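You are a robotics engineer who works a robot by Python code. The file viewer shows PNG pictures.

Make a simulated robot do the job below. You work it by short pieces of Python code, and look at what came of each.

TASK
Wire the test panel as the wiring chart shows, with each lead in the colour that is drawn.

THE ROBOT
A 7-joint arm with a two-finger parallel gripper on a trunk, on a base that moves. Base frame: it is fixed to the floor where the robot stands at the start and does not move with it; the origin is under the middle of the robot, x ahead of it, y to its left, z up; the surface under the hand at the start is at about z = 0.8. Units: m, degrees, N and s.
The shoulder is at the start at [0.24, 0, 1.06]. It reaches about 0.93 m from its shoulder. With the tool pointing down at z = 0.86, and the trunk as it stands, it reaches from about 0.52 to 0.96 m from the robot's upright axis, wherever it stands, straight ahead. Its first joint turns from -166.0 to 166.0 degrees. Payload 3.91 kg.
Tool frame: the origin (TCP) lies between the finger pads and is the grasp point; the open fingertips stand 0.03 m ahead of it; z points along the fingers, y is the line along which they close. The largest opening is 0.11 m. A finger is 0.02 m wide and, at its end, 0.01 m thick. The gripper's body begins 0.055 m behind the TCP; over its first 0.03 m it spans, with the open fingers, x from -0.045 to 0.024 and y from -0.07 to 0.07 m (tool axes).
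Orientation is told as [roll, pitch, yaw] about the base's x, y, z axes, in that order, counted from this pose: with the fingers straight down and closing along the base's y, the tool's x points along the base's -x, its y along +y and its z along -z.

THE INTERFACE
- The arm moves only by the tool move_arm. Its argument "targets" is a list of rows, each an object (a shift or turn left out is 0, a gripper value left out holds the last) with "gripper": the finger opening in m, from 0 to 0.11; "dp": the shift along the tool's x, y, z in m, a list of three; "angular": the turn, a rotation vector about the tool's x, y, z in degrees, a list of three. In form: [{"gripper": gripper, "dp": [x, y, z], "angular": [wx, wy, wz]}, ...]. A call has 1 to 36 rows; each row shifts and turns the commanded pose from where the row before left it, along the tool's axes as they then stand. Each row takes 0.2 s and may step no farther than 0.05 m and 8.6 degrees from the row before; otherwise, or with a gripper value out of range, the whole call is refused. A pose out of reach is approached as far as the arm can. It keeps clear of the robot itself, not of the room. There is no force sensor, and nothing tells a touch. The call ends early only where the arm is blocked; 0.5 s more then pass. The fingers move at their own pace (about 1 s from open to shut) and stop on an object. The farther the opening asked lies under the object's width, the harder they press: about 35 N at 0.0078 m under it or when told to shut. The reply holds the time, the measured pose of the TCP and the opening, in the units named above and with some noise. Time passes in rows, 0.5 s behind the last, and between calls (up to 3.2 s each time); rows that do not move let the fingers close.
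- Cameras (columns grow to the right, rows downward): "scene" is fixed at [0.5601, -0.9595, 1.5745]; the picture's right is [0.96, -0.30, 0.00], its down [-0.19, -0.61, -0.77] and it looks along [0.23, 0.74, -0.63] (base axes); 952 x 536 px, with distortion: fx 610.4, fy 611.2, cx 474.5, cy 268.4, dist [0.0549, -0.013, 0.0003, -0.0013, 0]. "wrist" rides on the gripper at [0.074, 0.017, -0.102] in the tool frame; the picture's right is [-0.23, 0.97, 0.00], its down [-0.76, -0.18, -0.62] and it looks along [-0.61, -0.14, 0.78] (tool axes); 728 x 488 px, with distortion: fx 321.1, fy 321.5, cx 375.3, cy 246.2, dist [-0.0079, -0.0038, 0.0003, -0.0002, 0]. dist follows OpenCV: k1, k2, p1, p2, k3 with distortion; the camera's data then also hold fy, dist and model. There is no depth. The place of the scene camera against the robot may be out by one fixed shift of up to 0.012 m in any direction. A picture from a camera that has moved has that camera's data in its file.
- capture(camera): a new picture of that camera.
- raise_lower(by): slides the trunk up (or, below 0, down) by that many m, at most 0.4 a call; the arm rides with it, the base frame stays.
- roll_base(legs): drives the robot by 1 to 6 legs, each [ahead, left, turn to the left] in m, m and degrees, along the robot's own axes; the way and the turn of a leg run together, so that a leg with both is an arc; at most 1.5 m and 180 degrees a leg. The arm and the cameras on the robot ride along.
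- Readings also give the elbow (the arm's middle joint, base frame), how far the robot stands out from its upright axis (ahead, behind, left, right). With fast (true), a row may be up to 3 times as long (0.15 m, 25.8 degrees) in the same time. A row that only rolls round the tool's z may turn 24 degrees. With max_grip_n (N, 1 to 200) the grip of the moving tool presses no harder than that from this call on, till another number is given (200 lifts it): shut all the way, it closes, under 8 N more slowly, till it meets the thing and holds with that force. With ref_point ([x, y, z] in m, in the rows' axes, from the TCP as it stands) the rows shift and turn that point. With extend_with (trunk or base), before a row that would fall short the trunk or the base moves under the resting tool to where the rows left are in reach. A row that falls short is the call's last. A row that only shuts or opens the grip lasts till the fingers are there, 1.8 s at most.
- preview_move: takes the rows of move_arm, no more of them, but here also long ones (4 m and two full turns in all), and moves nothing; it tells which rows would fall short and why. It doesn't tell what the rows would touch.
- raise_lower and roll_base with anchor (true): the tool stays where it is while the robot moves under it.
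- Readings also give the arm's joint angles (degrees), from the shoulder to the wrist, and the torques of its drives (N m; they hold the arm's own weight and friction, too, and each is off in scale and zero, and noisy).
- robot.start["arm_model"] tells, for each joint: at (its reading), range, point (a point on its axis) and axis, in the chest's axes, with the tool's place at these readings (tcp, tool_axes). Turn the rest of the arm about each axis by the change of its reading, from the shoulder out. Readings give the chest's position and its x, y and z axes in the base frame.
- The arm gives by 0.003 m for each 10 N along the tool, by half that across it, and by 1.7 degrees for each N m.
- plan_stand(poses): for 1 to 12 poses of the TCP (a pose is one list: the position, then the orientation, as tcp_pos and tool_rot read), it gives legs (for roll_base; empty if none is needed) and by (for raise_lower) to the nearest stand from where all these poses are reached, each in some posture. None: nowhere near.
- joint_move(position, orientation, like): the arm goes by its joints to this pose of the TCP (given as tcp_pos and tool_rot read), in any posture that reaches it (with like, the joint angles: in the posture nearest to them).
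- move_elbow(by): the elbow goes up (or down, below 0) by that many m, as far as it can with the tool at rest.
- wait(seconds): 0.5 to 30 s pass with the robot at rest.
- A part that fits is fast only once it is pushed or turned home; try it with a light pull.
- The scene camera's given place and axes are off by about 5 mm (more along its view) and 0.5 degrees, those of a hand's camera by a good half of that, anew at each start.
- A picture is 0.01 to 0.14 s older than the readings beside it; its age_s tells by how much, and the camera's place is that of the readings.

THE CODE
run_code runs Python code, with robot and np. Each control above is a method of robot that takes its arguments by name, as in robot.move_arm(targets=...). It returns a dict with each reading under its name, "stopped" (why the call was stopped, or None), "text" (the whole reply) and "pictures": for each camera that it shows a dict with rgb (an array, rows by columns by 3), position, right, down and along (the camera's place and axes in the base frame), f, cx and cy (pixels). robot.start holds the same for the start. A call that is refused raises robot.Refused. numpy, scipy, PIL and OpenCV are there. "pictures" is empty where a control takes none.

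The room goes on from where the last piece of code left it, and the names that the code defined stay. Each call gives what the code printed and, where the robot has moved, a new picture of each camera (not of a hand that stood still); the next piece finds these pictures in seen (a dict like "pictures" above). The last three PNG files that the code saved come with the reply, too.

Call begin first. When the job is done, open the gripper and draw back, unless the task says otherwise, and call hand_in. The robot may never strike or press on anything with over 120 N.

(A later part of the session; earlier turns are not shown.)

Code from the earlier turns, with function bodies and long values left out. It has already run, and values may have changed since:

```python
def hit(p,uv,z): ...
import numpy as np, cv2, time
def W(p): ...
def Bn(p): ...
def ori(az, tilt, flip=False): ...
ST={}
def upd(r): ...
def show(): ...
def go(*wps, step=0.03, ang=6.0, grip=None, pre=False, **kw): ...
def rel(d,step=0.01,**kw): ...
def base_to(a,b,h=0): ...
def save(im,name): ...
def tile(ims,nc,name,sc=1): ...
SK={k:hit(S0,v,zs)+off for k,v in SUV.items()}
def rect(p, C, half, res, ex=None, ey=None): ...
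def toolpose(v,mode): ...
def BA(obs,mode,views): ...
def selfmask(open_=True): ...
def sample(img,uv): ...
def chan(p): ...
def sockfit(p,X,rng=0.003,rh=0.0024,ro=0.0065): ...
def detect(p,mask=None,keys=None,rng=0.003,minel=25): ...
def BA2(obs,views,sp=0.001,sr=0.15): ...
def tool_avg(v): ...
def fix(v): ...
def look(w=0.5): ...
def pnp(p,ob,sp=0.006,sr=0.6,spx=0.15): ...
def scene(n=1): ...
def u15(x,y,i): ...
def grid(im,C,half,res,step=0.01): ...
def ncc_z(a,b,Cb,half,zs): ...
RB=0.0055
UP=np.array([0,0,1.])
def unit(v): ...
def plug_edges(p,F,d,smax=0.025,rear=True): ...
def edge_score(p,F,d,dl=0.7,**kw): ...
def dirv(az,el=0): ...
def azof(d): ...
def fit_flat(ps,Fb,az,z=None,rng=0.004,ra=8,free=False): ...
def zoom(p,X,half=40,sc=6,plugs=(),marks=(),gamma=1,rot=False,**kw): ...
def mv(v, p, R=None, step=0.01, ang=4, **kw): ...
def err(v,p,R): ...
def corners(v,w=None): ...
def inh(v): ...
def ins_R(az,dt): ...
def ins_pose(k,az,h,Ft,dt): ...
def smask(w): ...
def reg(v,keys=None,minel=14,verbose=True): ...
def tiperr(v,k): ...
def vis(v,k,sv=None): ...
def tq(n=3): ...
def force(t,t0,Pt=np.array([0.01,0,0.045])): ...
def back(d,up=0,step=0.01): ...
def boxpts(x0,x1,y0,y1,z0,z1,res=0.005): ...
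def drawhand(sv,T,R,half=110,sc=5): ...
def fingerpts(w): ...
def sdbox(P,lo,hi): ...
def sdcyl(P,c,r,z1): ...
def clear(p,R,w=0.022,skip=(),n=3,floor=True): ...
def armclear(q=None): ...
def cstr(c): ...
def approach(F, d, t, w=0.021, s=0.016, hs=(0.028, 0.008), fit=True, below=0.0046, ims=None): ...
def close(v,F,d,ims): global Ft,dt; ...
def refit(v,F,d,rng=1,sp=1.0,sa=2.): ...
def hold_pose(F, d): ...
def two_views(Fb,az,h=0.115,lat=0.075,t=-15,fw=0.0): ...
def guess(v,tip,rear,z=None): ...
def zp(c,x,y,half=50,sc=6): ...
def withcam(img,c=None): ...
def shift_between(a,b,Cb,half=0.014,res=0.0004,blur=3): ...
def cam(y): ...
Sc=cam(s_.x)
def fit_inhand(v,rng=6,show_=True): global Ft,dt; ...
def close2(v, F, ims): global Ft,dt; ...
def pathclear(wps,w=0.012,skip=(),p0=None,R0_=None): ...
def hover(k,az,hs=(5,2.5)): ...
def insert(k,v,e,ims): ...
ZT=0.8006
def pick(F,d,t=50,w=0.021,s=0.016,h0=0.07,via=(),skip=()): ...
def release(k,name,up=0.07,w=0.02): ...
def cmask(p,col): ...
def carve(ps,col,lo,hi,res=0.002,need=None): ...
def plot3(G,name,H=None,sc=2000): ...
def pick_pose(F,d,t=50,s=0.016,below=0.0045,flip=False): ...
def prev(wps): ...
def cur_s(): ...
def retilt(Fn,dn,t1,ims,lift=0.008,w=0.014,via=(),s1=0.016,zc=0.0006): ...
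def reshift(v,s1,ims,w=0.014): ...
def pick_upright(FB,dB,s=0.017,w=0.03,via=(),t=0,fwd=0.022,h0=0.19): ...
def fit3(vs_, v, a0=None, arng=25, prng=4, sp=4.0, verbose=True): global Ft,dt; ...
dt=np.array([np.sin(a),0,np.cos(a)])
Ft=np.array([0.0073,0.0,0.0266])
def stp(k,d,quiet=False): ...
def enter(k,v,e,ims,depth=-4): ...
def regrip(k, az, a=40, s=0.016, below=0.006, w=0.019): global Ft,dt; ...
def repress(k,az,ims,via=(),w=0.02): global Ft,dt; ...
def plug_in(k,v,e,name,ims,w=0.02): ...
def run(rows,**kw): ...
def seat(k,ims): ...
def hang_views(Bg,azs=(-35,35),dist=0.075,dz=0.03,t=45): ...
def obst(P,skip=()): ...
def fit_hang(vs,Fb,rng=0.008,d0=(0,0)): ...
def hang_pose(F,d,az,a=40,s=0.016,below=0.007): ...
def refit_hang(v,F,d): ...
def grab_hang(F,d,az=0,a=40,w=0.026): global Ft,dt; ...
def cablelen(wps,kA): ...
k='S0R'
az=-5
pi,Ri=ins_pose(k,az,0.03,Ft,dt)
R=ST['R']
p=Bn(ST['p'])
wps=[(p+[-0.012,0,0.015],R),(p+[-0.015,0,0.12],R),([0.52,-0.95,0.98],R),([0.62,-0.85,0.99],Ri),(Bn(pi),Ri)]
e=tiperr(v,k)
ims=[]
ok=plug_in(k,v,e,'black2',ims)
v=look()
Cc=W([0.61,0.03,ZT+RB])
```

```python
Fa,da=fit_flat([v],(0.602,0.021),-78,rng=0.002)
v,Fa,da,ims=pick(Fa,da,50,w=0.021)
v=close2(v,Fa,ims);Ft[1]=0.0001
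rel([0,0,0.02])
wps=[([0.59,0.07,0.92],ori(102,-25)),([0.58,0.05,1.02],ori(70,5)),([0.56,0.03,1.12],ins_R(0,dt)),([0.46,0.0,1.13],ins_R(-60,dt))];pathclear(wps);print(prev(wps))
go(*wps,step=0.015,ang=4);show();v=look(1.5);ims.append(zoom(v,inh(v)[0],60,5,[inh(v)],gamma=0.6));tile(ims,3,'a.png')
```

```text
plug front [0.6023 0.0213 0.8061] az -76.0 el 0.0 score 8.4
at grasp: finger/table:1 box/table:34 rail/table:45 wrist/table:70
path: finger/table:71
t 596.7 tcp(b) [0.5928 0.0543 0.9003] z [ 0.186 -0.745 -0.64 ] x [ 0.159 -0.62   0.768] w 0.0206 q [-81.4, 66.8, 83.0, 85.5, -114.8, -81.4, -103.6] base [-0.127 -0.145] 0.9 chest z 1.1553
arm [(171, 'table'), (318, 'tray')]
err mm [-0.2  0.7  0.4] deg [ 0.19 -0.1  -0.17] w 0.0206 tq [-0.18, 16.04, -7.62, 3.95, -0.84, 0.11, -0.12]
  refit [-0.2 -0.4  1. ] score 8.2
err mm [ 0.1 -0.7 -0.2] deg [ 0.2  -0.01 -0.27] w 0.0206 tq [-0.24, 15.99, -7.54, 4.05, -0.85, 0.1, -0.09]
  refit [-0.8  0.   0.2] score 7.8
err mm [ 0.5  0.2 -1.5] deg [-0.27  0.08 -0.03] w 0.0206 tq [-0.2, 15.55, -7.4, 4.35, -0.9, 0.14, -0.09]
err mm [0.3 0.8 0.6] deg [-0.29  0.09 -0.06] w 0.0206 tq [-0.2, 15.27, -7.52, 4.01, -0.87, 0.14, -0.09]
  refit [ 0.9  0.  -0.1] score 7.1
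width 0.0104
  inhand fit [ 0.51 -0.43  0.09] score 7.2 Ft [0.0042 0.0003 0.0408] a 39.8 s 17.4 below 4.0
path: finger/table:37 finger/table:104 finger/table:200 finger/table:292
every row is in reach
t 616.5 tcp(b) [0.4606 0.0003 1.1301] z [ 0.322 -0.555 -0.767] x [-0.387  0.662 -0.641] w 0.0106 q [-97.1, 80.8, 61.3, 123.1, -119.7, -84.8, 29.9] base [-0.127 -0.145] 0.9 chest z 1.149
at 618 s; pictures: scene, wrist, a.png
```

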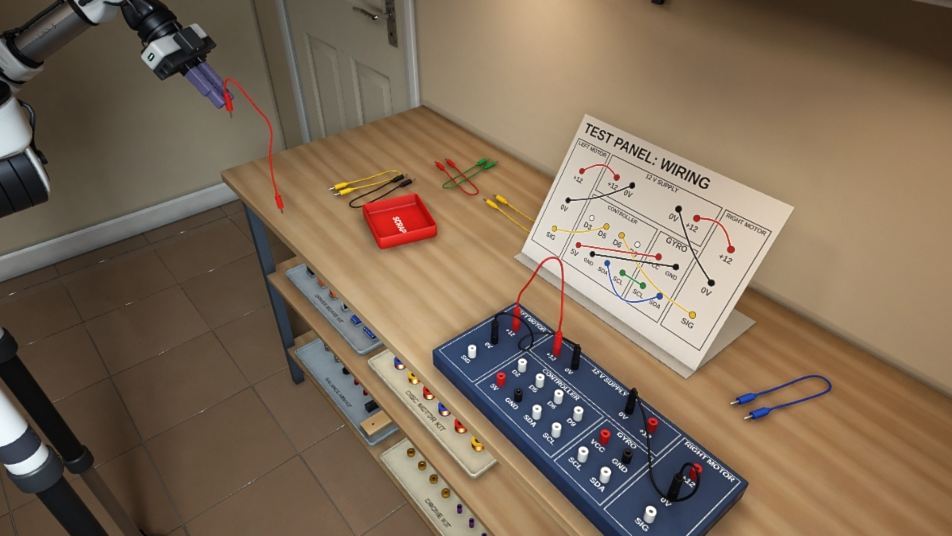

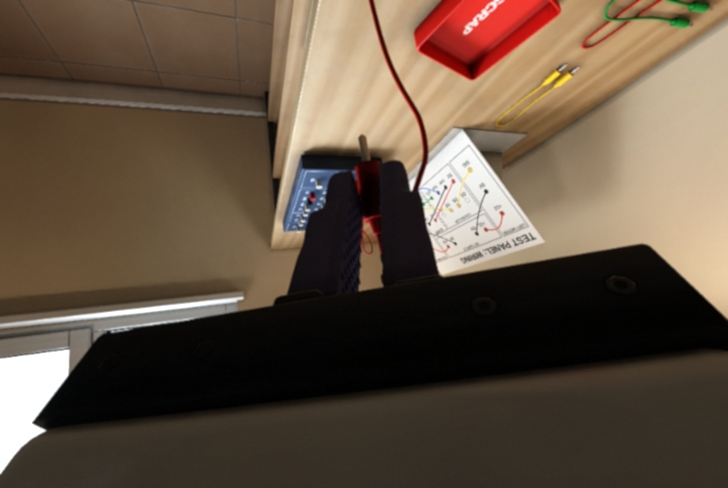

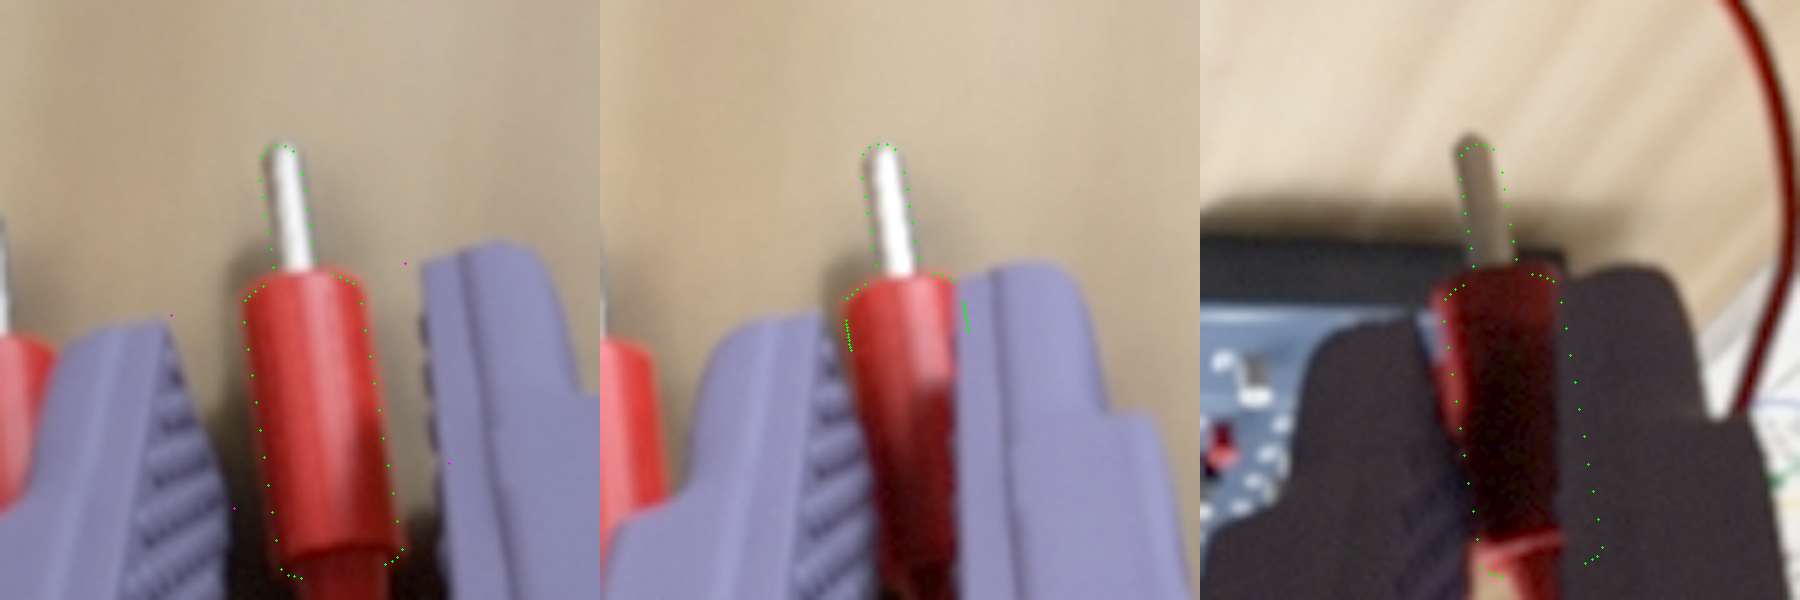

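```python
base_to(-0.15,-0.78);show();upd(robot.wait(seconds=2))
k='R12'
for az in (-70,-55,-45,-30,0,30,60): print(az,cstr(clear(*ins_pose(k,az,-0.016,Ft,dt),0.02,skip=[k])))
az=-55;pi,Ri=ins_pose(k,az,0.03,Ft,dt)
wps=[([0.45,-1.03,1.13],Ri),([0.66,-1.03,1.13],Ri),([0.66,-1.03,1.08],Ri),([0.665,-0.98,1.02],Ri),([0.67,-0.93,0.97],Ri),(Bn(pi),Ri)];pathclear(wps);print(prev(wps))
go(*wps[:2],step=0.015);v=look(3);sv=scene();ims=[fit3([v],v,arng=8,prng=2,sp=1.0)];tile(ims,1,'a.png')
```

```text
t 625.3 tcp(b) [ 0.4357 -0.6394  1.1313] z [ 0.322 -0.556 -0.766] x [-0.384  0.663 -0.643] w 0.0106 q [-97.1, 80.8, 61.3, 123.1, -119.6, -84.7, 29.8] base [-0.156 -0.784] 0.4 chest z 1.1503
-70 finger/R0:14 finger/panel:22 cam/S0R:35
-55 finger/R0:8 finger/panel:22 rail/S0R:33
-45 finger/R0:2 finger/panel:22 rail/S0R:39
-30 finger/R0:-0 finger/panel:22 rail/R0:41
0 finger/R0:8 finger/panel:22 rail/R0:37
30 finger/R0:-0 finger/panel:22 rail/R0:41
60 finger/R0:10 finger/panel:22 rail/R0:52
path: finger/R0:264 rail/shelf:219 finger/R0:193 finger/R0:122 finger/R0:61 finger/R0:30
every row is in reach
  fit3 Ft [0.0049 0.0001 0.041 ] a 41.1 score 8.9
at 640 s; pictures: scene, wrist, a.png
```

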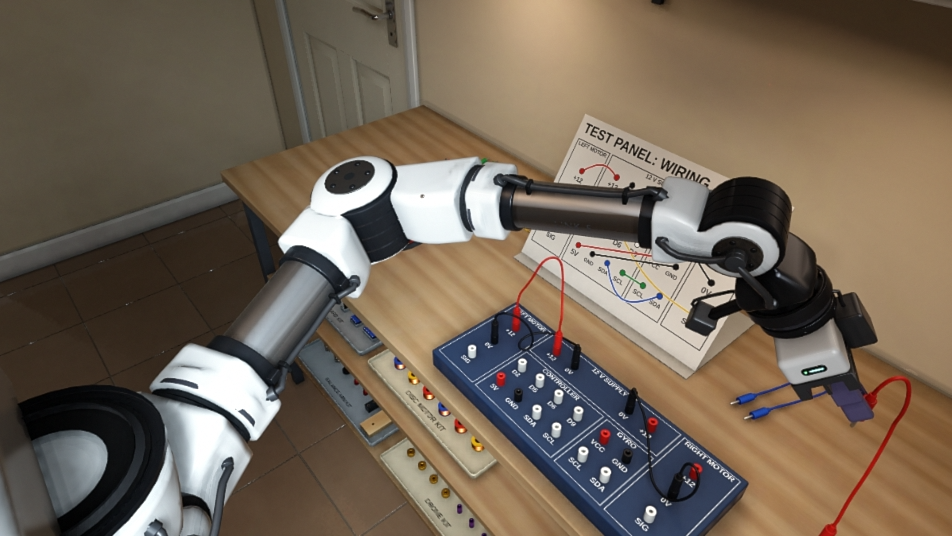

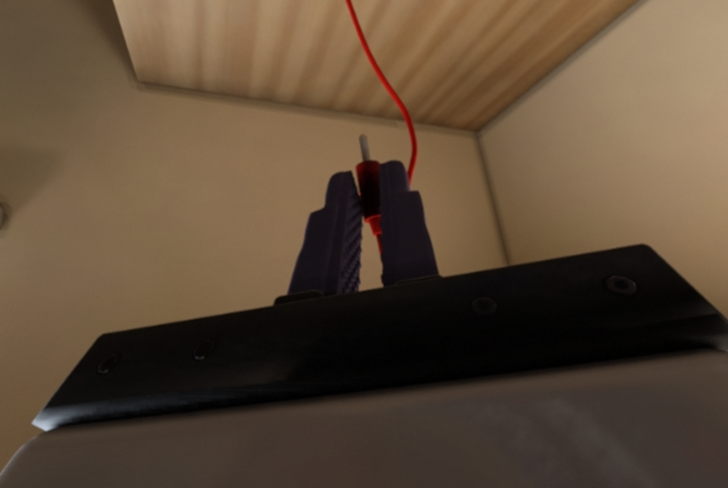

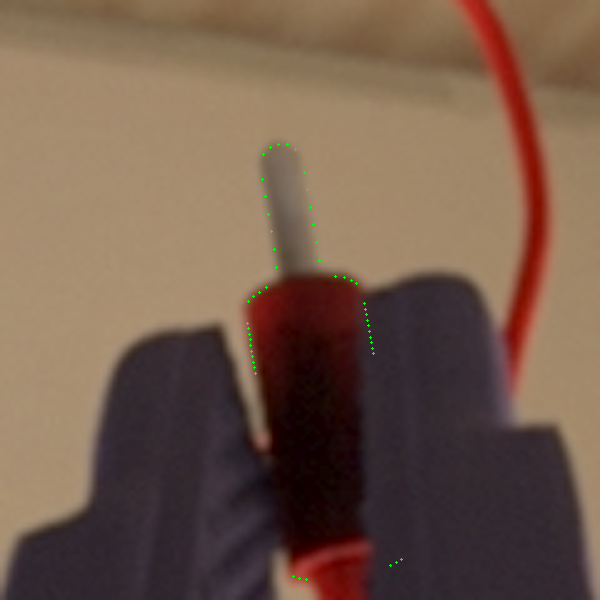

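```python
Ft=np.array([0.0047,0.0001,0.0412]);a=np.radians(40.2);dt=np.array([np.sin(a),0,np.cos(a)])
az=-63;pi,Ri=ins_pose(k,az,0.03,Ft,dt)
wps=[([0.66,-1.03,1.075],Ri),([0.665,-0.98,1.02],Ri),([0.67,-0.93,0.97],Ri),(Bn(pi),Ri)];pathclear(wps)
go(*wps,step=0.01);v,e=hover(k,az);sv=scene(2);tile(vis(v,k,sv),3,'a.png')
```

```text
path: finger/R0:191 finger/R0:121 finger/R0:60 finger/R0:30
reg ['R12', 'RSIG'] dT [-1.1 -0.7 -0.1] rms 0.05
tip-socket mm [-1.12 -0.06 11.47] lean [ 0.06 -0.38] tq [-0.12, 15.8, -8.93, 2.04, -0.11, 0.76, -0.07]
tip-socket mm [0.61 0.31 4.43] lean [ 0.06 -0.44] tq [0.05, 16.03, -8.87, 2.04, -0.14, 0.73, -0.05]
tip-socket mm [-0.12 -0.8   2.4 ] lean [ 0.06 -0.46] tq [0.13, 15.55, -8.79, 1.97, -0.15, 0.74, -0.08]
at 651 s; pictures: scene, wrist, a.png
```

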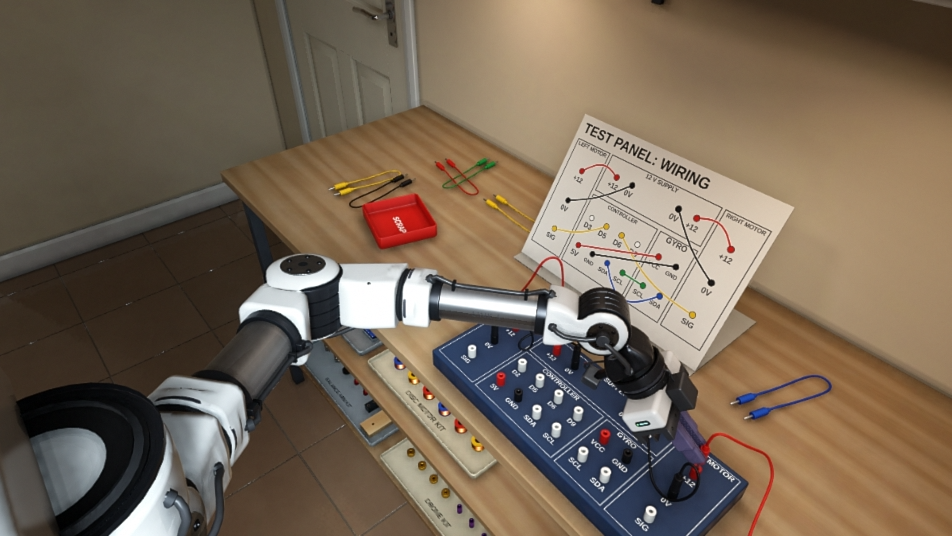

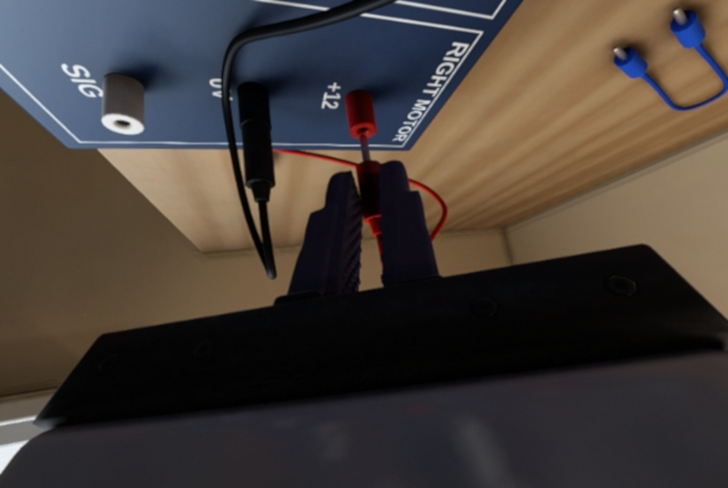

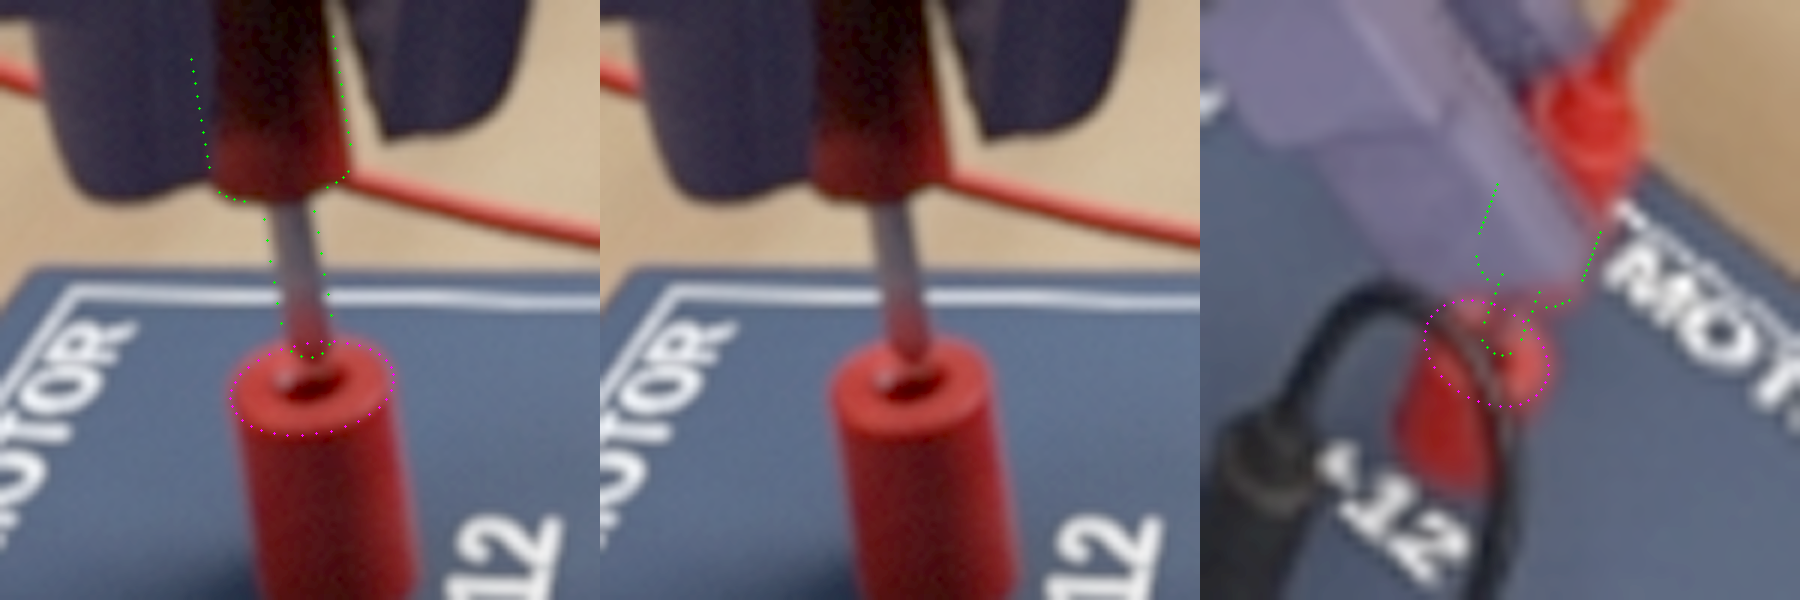

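```python
ims=[];ok=plug_in(k,v,e,'red1',ims)
if ok:
    go(([0.64,-0.95,1.03],ori(-60,0)),grip=0.11);vs=[look()]
    go(([0.60,-1.05,1.02],ori(0,0)),ang=8);vs.append(look())
    go(([0.64,-1.08,1.02],ori(70,0)),ang=8);vs.append(look());show()
    G=carve(vs,'red',(0.52,-1.16,0.8),(0.78,-0.9,1.0));plot3(G,'b.png')
    tile([zoom(u,W([0.64,-1.02,0.82]),120,2) for u in vs],3,'c.png')
tile(ims,2,'a.png',0.6)
```

```text
e [-0.1  0.7  0. ] F [0.  0.1 0.1]
  e [ 0.4  0.5 -3.5] F [ 0.7 -1.   2.7]
  pushed: e [  0.4   0.2 -15.1] F [-1.4  2.  15.6]
  pull test: moved 0.3 mm at -2.5 N
  pressed: e [  0.3  -0.  -15.1] F [-1.6  0.4 13.2]
seated True
t 688.7 tcp(b) [ 0.6397 -1.0805  1.0199] z [ 0.002  0.001 -1.   ] x [-0.344 -0.939 -0.002] w 0.1099 q [-4.5, 109.8, 107.6, 69.7, -114.9, -81.4, -129.7] base [-0.156 -0.784] 0.4 chest z 1.1509
at 689 s; pictures: scene, wrist, b.png, c.png, a.png
```

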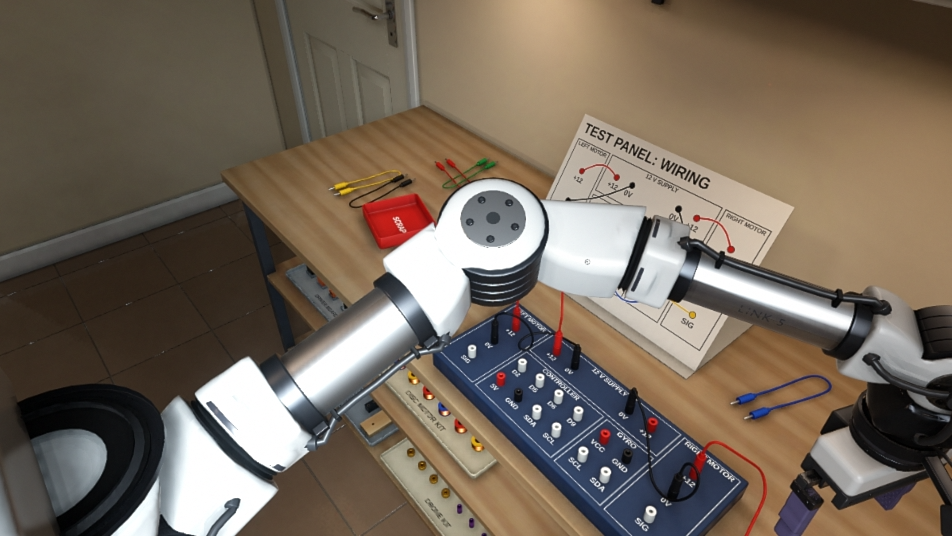

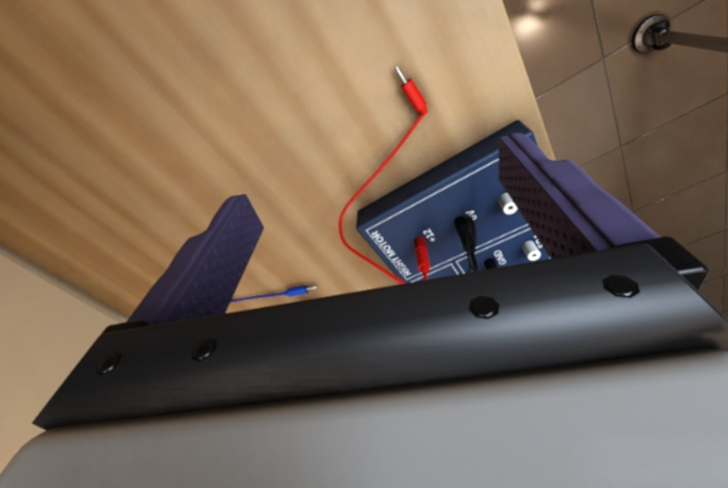

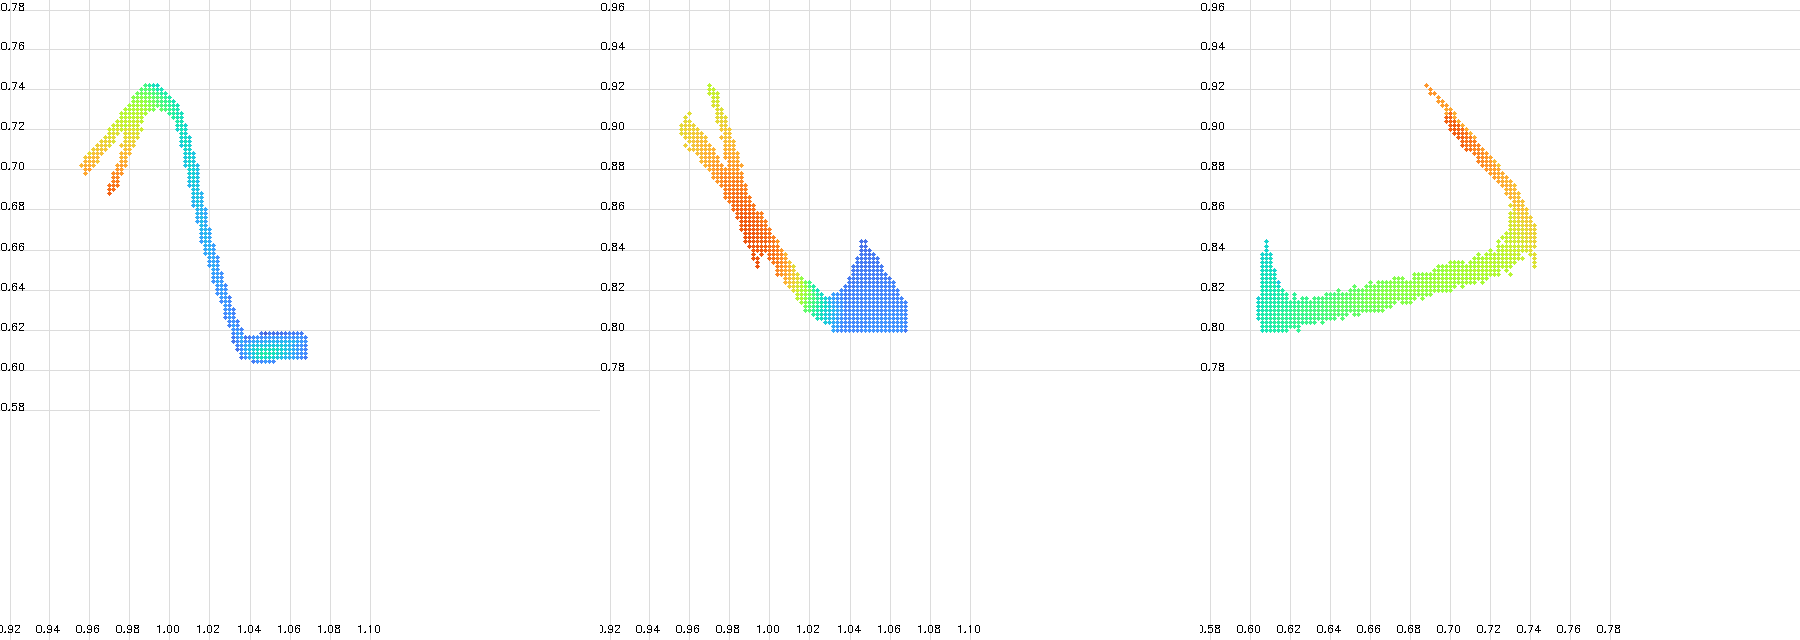

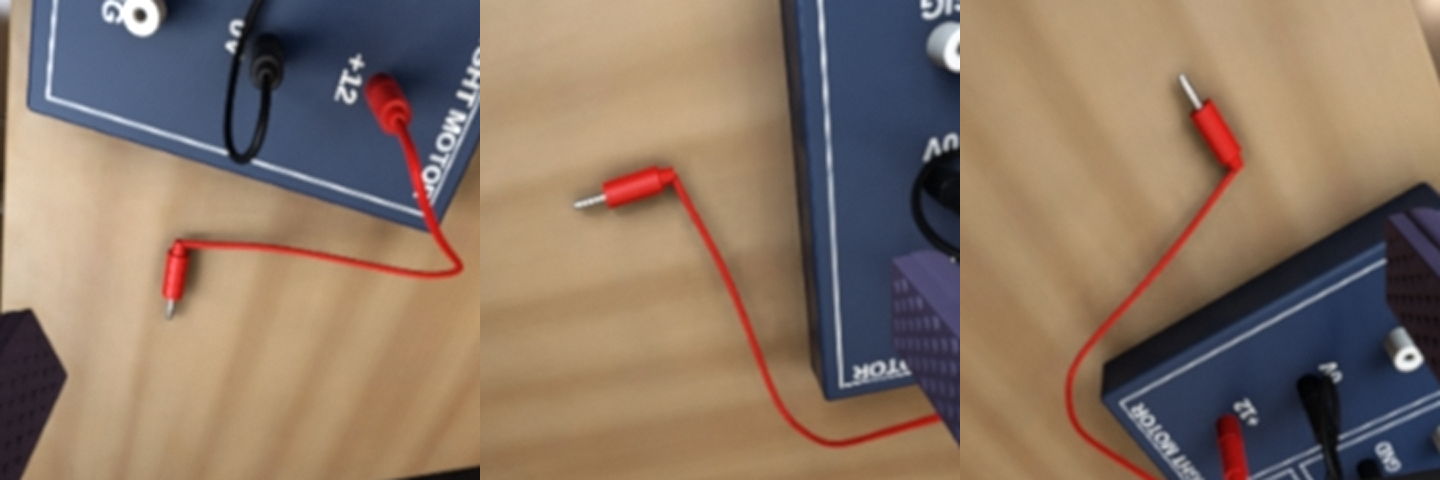

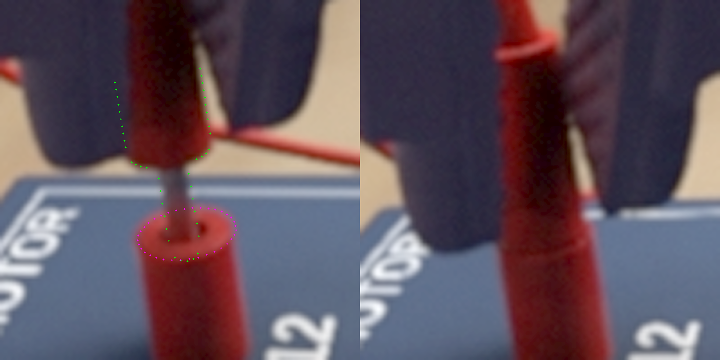

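```python
FB,dB=fit_flat(vs,(0.612,-1.066),-87,free=True,rng=0.003);FB[2]=ZT+RB;dB=dirv(azof(dB))
for t in (50,47,45,42,40,35): print(t,cstr(clear(*pick_pose(FB,dB,t),0.021,n=4,floor=False)))
for a in (40,45,48,50):
    ar=np.radians(a);d_=np.array([np.sin(ar),0,np.cos(ar)]);F_=np.array([-0.01,0,0.03])+0.016*d_+0.0045*np.array([np.cos(ar),0,-np.sin(ar)])
    print(a,[ (az,cstr(clear(*ins_pose('S12R',az,-0.016,F_,d_),0.02,skip=['S12R'],n=2))) for az in (-10,0,10,20)])
```

```text
plug front [ 0.6118 -1.0673  0.8065] az -86.9 el 0.6 score 9.2
50 wrist/R0:-6 box/R0:-5 box/panel:-5 box/RSIG:-2
47 box/R0:-5 wrist/R0:-1 box/panel:0 box/RSIG:4
45 box/R0:-5 wrist/R0:2 box/panel:4 rail/R12:7
42 box/R0:-4 wrist/R0:7 box/panel:8 rail/R12:12
40 box/R0:-1 wrist/R0:10 box/panel:12 rail/R12:17
35 box/R0:8 box/panel:19 wrist/R0:21 rail/panel:25
40 [(-10, 'finger/S0R:9 finger/panel:21'), (0, 'finger/S0R:12 finger/panel:21'), (10, 'finger/S0R:13 finger/panel:21'), (20, 'finger/S0R:13 finger/panel:21')]
45 [(-10, 'finger/S0R:9 finger/panel:20'), (0, 'finger/S0R:12 finger/panel:20'), (10, 'finger/S0R:13 rail/R0:18'), (20, 'finger/S0R:13 rail/R0:19')]
48 [(-10, 'finger/S0R:9 finger/panel:19'), (0, 'finger/S0R:12 finger/panel:19'), (10, 'finger/S0R:13 rail/R0:14'), (20, 'finger/S0R:13 rail/R0:14')]
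50 [(-10, 'finger/S0R:9 finger/panel:18'), (0, 'finger/S0R:12 finger/panel:18'), (10, 'rail/R0:11 finger/S0R:13'), (20, 'rail/R0:11 finger/S0R:13')]
at 689 s; pictures: none, as the robot has not moved
```

```python
go(([0.56,-1.08,1.02],ori(80,0)));upd(robot.roll_base(legs=[[0.11,0,0]]));show()
v,FB,dB,ims=pick(FB,dB,30,via=[([0.61,-1.07,0.97],ori(92,-20))])
v=close2(v,FB,ims)
dn=dirv(176);Fn=W([0.612,-1.046,ZT+RB])+0.033*dn
p1,R1=hold_pose(Fn,dn);p2,R2=pick_pose(Fn,dn,50);print(cstr(clear(p2,R2,0.014,n=4)),prev([(Bn(p1),R1),(Bn(p2),R2)]))
tile(ims,2,'a.png',0.6)
```

```text
t 691.5 tcp(b) [ 0.6715 -1.0792  1.0193] z [-0.003  0.001 -1.   ] x [-0.17  -0.985  0.   ] w 0.1099 q [-11.4, 110.5, 100.5, 89.0, -111.3, -80.5, -153.7] base [-0.042 -0.787] 0.2 chest z 1.15
at grasp: finger/table:1 box/R0:20 box/panel:26 rail/panel:31
path: finger/panel:133 box/R0:58
t 693.3 tcp(b) [ 0.6102 -1.0429  0.9042] z [ 0.027 -0.499 -0.866] x [ 0.05  -0.865  0.5  ] w 0.0214 q [-33.3, 99.9, 107.2, 116.2, -96.5, -40.5, -171.2] base [-0.041 -0.787] 0.2 chest z 1.1508
arm [(137, 'R0'), (148, 'R12')]
err mm [-0.3 -2.2 -2.7] deg [-0.13 -0.18  0.04] w 0.0214 tq [-0.1, 14.57, -8.02, 0.41, -0.02, 0.59, -0.09]
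  refit [-0.7 -0.4  1.2] score 7.4
err mm [1.1 0.3 0.6] deg [ 0.03  0.17 -0.3 ] w 0.0214 tq [-0.35, 14.71, -7.01, -0.8, 0.04, 0.55, -0.05]
  refit [ 1.   0.3 -0.1] score 6.7
err mm [-0.1 -1.   0.4] deg [-0.18 -0.28 -0.17] w 0.0214 tq [-0.35, 15.23, -6.49, -0.93, -0.01, 0.62, -0.08]
  refit [-0.1 -0.8 -0.2] score 6.5
width 0.0104
  inhand fit [-0.34 -0.64 -0.49] score 8.8 Ft [0.0057 0.0003 0.0342] a 59.7 s 15.7 below 4.3
finger/table:1 rail/panel:7 box/table:34 finger/panel:41 every row is in reach
at 700 s; pictures: scene, wrist, a.png
```

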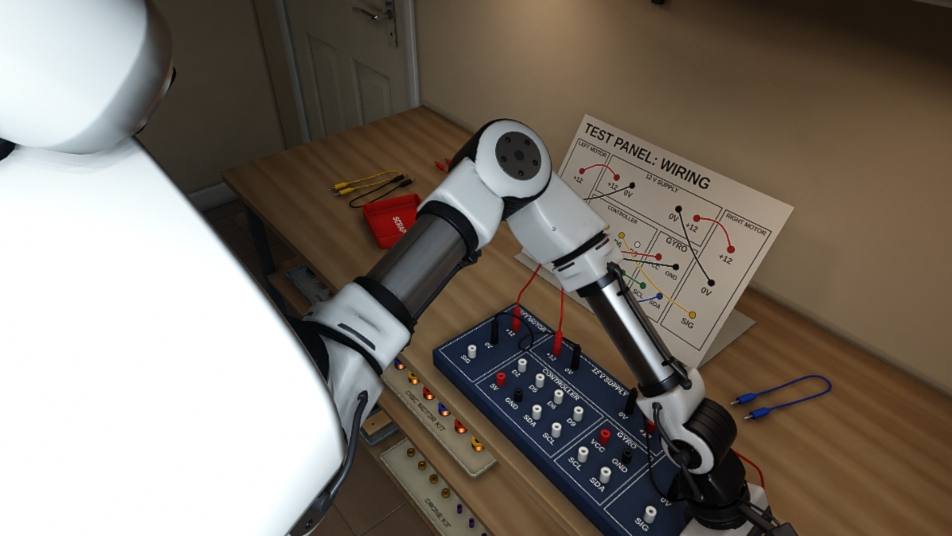

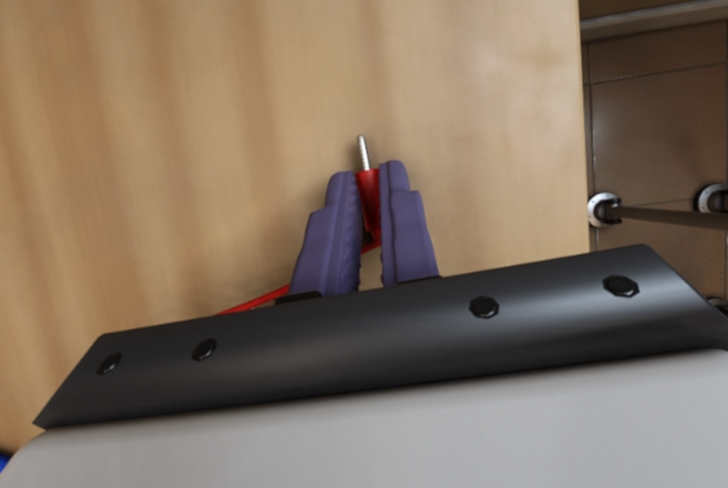

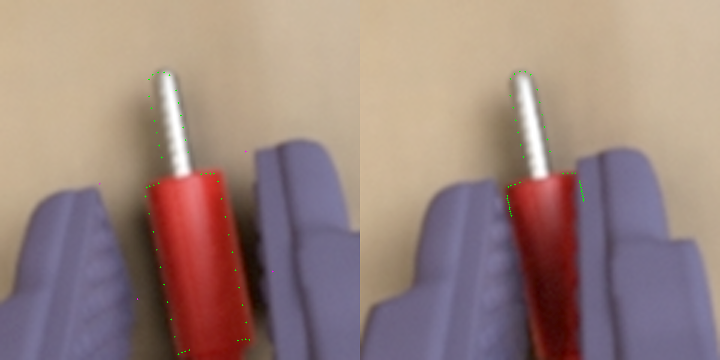

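```python
dm=dirv(-135);pm,Rm=hold_pose(W([0.612,-1.05,ZT+RB+0.02])+0.033*dm,dm)
ims=[];v=retilt(Fn,dn,50,ims,via=[(Bn(pm),Rm)],lift=0.012);show();print(armclear());tile(ims,2,'a.png')
```

```text
station finger/table:1 rail/panel:7 box/table:34 finger/panel:41
path: finger/table:15 finger/table:13
err mm [-0.2  0.1  1.2] deg [0.08 0.13 0.22] w 0.0137 tq [-0.24, 19.4, -6.17, 0.16, -0.47, -0.48, -0.11]
err mm [-0.2 -0.1 -0.3] deg [0.1  0.18 0.19] w 0.014 tq [-0.01, 18.58, -5.96, -0.06, -0.47, -0.44, -0.09]
width 0.0104
  inhand fit [ 0.24 -0.43 -0.18] score 8.6 Ft [0.0047 0.0003 0.0393] a 39.9 s 16.6 below 5.3
t 712.1 tcp(b) [ 0.6113 -1.0458  0.8276] z [-0.765  0.053 -0.641] x [-0.64   0.04   0.767] w 0.0104 q [-3.7, 82.0, 108.1, 60.7, -131.0, -102.2, -51.1] base [-0.041 -0.787] 0.2 chest z 1.1404
[(52, 'R12'), (63, 'R0')]
at 712 s; pictures: scene, wrist, a.png
```

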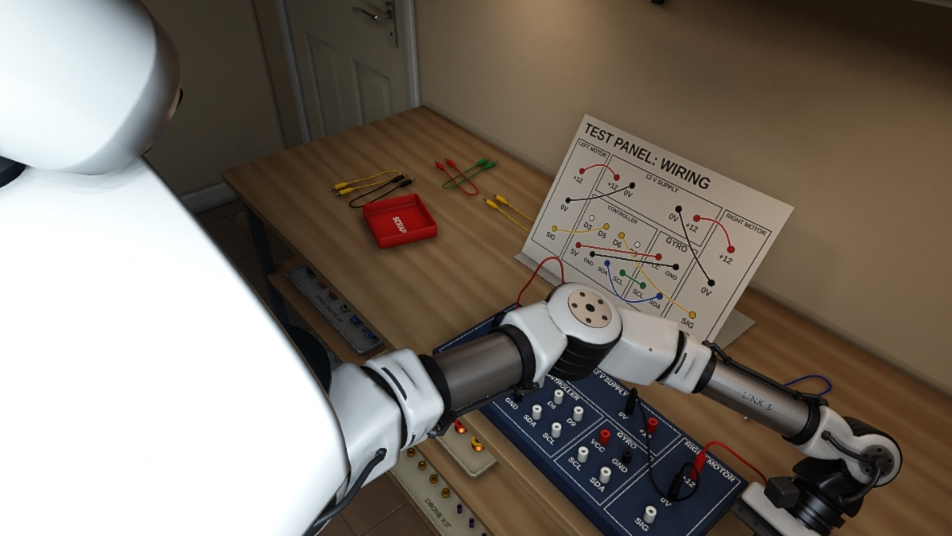

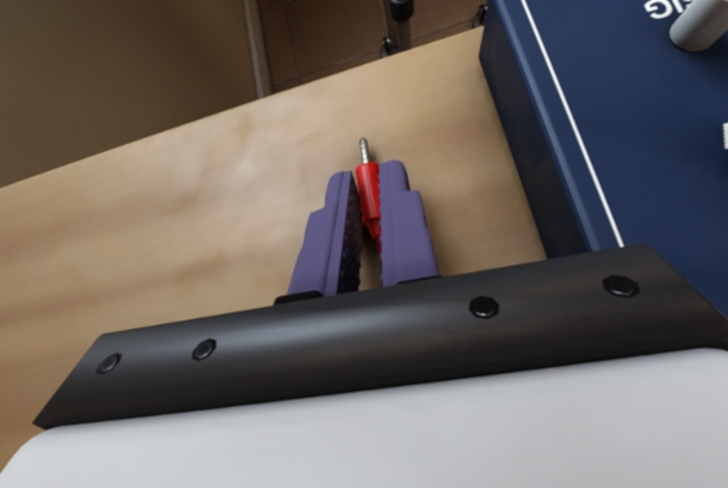

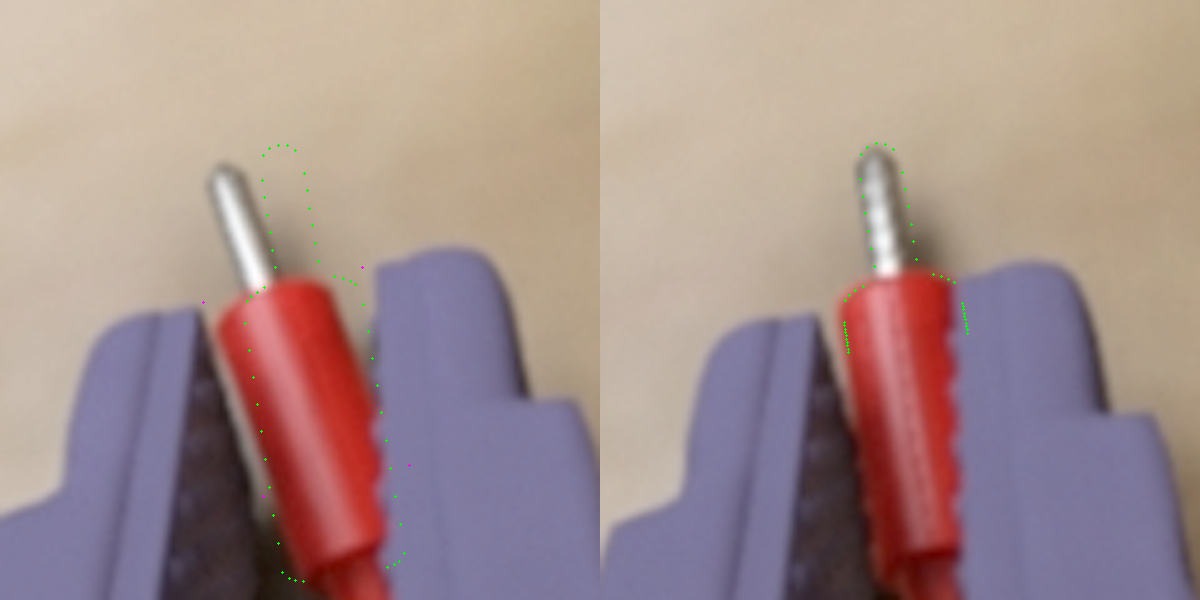

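```python
Ft[1]=0.0;im0=fit3([v],v,arng=10,prng=2,sp=1.0)
k='S12R';az=8;pi,Ri=ins_pose(k,az,0.03,Ft,dt)
wps=[([0.62,-1.045,0.90],ori(-4,-42)),([0.66,-1.03,0.96],ori(0,-10)),([0.70,-0.95,1.0],ori(5,20)),([0.69,-0.86,0.98],Ri),(Bn(pi),Ri)]
print(cablelen(wps,'R12'),prev(wps));rel([0,0,0.015])
if pathclear(wps)>5:
    go(*wps[:3],step=0.015,ang=5);v=look();im1=fit3([v],v,arng=8,prng=2,sp=1.0)
    pi,Ri=ins_pose(k,az,0.03,Ft,dt);go(([0.69,-0.86,0.98],Ri),(Bn(pi),Ri),step=0.015,ang=5);show()
    v,e=hover(k,az);tile([im0,im1,vis(v,k)[0]],3,'a.png')
```

```text
fit3 Ft [ 0.0047 -0.0001  0.0393] a 38.6 score 7.6
0.1274839099066893 every row is in reach
path: finger/table:33 finger/panel:62 finger/R12:70 finger/S0R:68 finger/S0R:29
  fit3 Ft [0.0046 0.     0.0392] a 38.6 score 10.1
t 720.0 tcp(b) [ 0.6723 -0.851   0.9367] z [ 0.618  0.088 -0.782] x [-0.773 -0.113 -0.624] w 0.0104 q [-48.4, 102.4, 104.8, 131.5, -49.5, -74.6, -101.9] base [-0.041 -0.787] 0.2 chest z 1.1468
reg ['S12R'] dT [ 0.3 -1.   0.4] rms 0.04
tip-socket mm [ 1.26 -0.71 11.08] lean [-0.07 -0.08] tq [-0.2, 13.24, -7.26, 0.04, 0.68, -0.2, -0.05]
tip-socket mm [-0.65 -0.79  5.46] lean [-0.12 -0.15] tq [-0.23, 13.18, -7.13, 0.36, 0.75, -0.17, -0.05]
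tip-socket mm [0.58 0.84 2.64] lean [-0.11 -0.11] tq [-0.12, 12.98, -7.18, 0.61, 0.71, -0.2, -0.05]
at 724 s; pictures: scene, wrist, a.png
```

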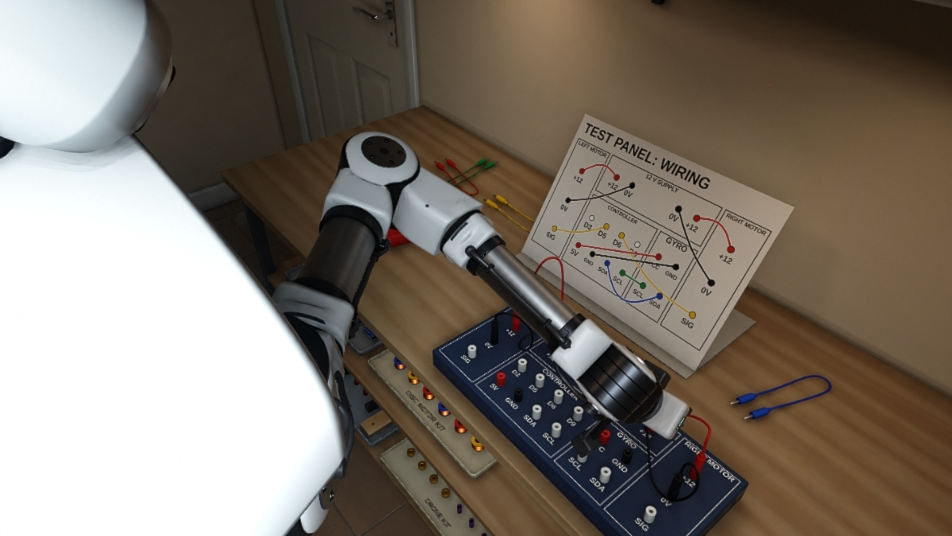

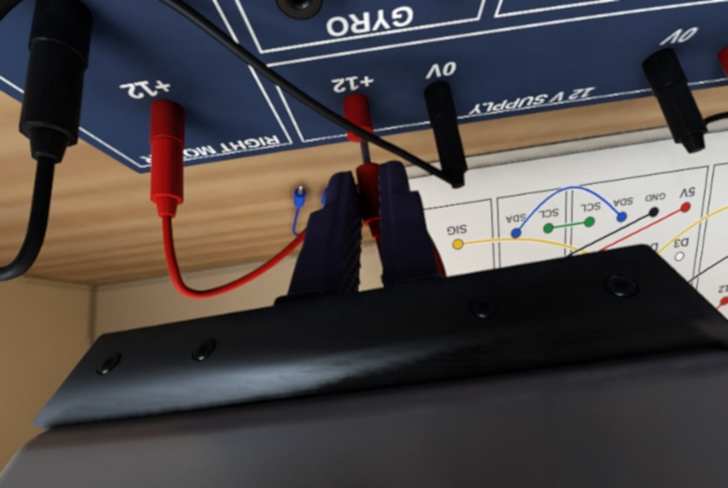

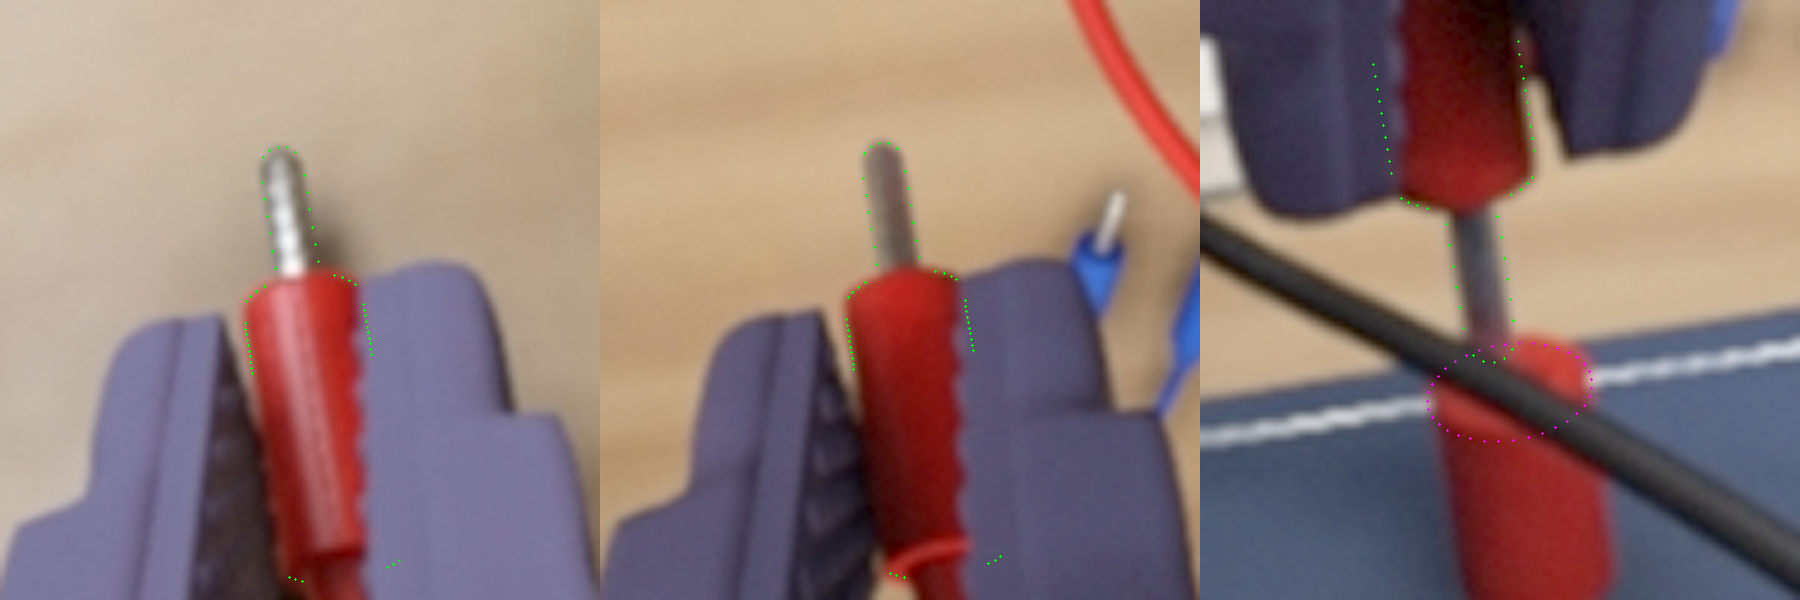

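```python
_reg=reg;NOREG=[False]
def reg(v,keys=None,minel=14,verbose=True):
    if NOREG[0]: return v
    return _reg(v,keys,minel,verbose)
a=np.radians(38.0);dt=np.array([np.sin(a),0,np.cos(a)]);NOREG[0]=True
v=look();e=tiperr(v,k);ims=[vis(v,k)[0]]
ok=plug_in(k,v,e,'red1',ims);NOREG[0]=False
if ok:
    go(([0.60,-0.84,1.08],ori(0,10)),grip=0.11);upd(robot.roll_base(legs=[[-0.06,0,0]]));base_to(-0.06,-0.15);show()
    sv=scene(2);ims.append(zoom(sv,W([0.65,-0.86,0.87]),100,3,gamma=0.8))
tile(ims,2,'a.png')
```

```text
tip-socket mm [0.28 1.41 2.1 ] lean [ 0.46 -0.02] tq [-0.02, 12.68, -7.2, 0.39, 0.71, -0.17, -0.07]
  e [0.1 0.9 0.1] F [ 0.   0.  -0.1]
  e [ 0.5  0.6 -3.9] F [2.4 1.5 2.1]
  pushed: e [  0.4   0.4 -15.7] F [-0.6  1.  18.9]
  pull test: moved 0.4 mm at -5.4 N
  pressed: e [  0.4   1.1 -15.3] F [-1.1  0.9 15.2]
seated True
t 757.5 tcp(b) [ 0.5738 -0.1975  1.0797] z [ 0.174  0.005 -0.985] x [-0.985 -0.01  -0.174] w 0.1102 q [-57.0, 106.8, 75.9, 126.0, -102.3, -88.0, -71.0] base [-0.064 -0.149] 1.2 chest z 1.1501
at 758 s; pictures: scene, wrist, a.png
```

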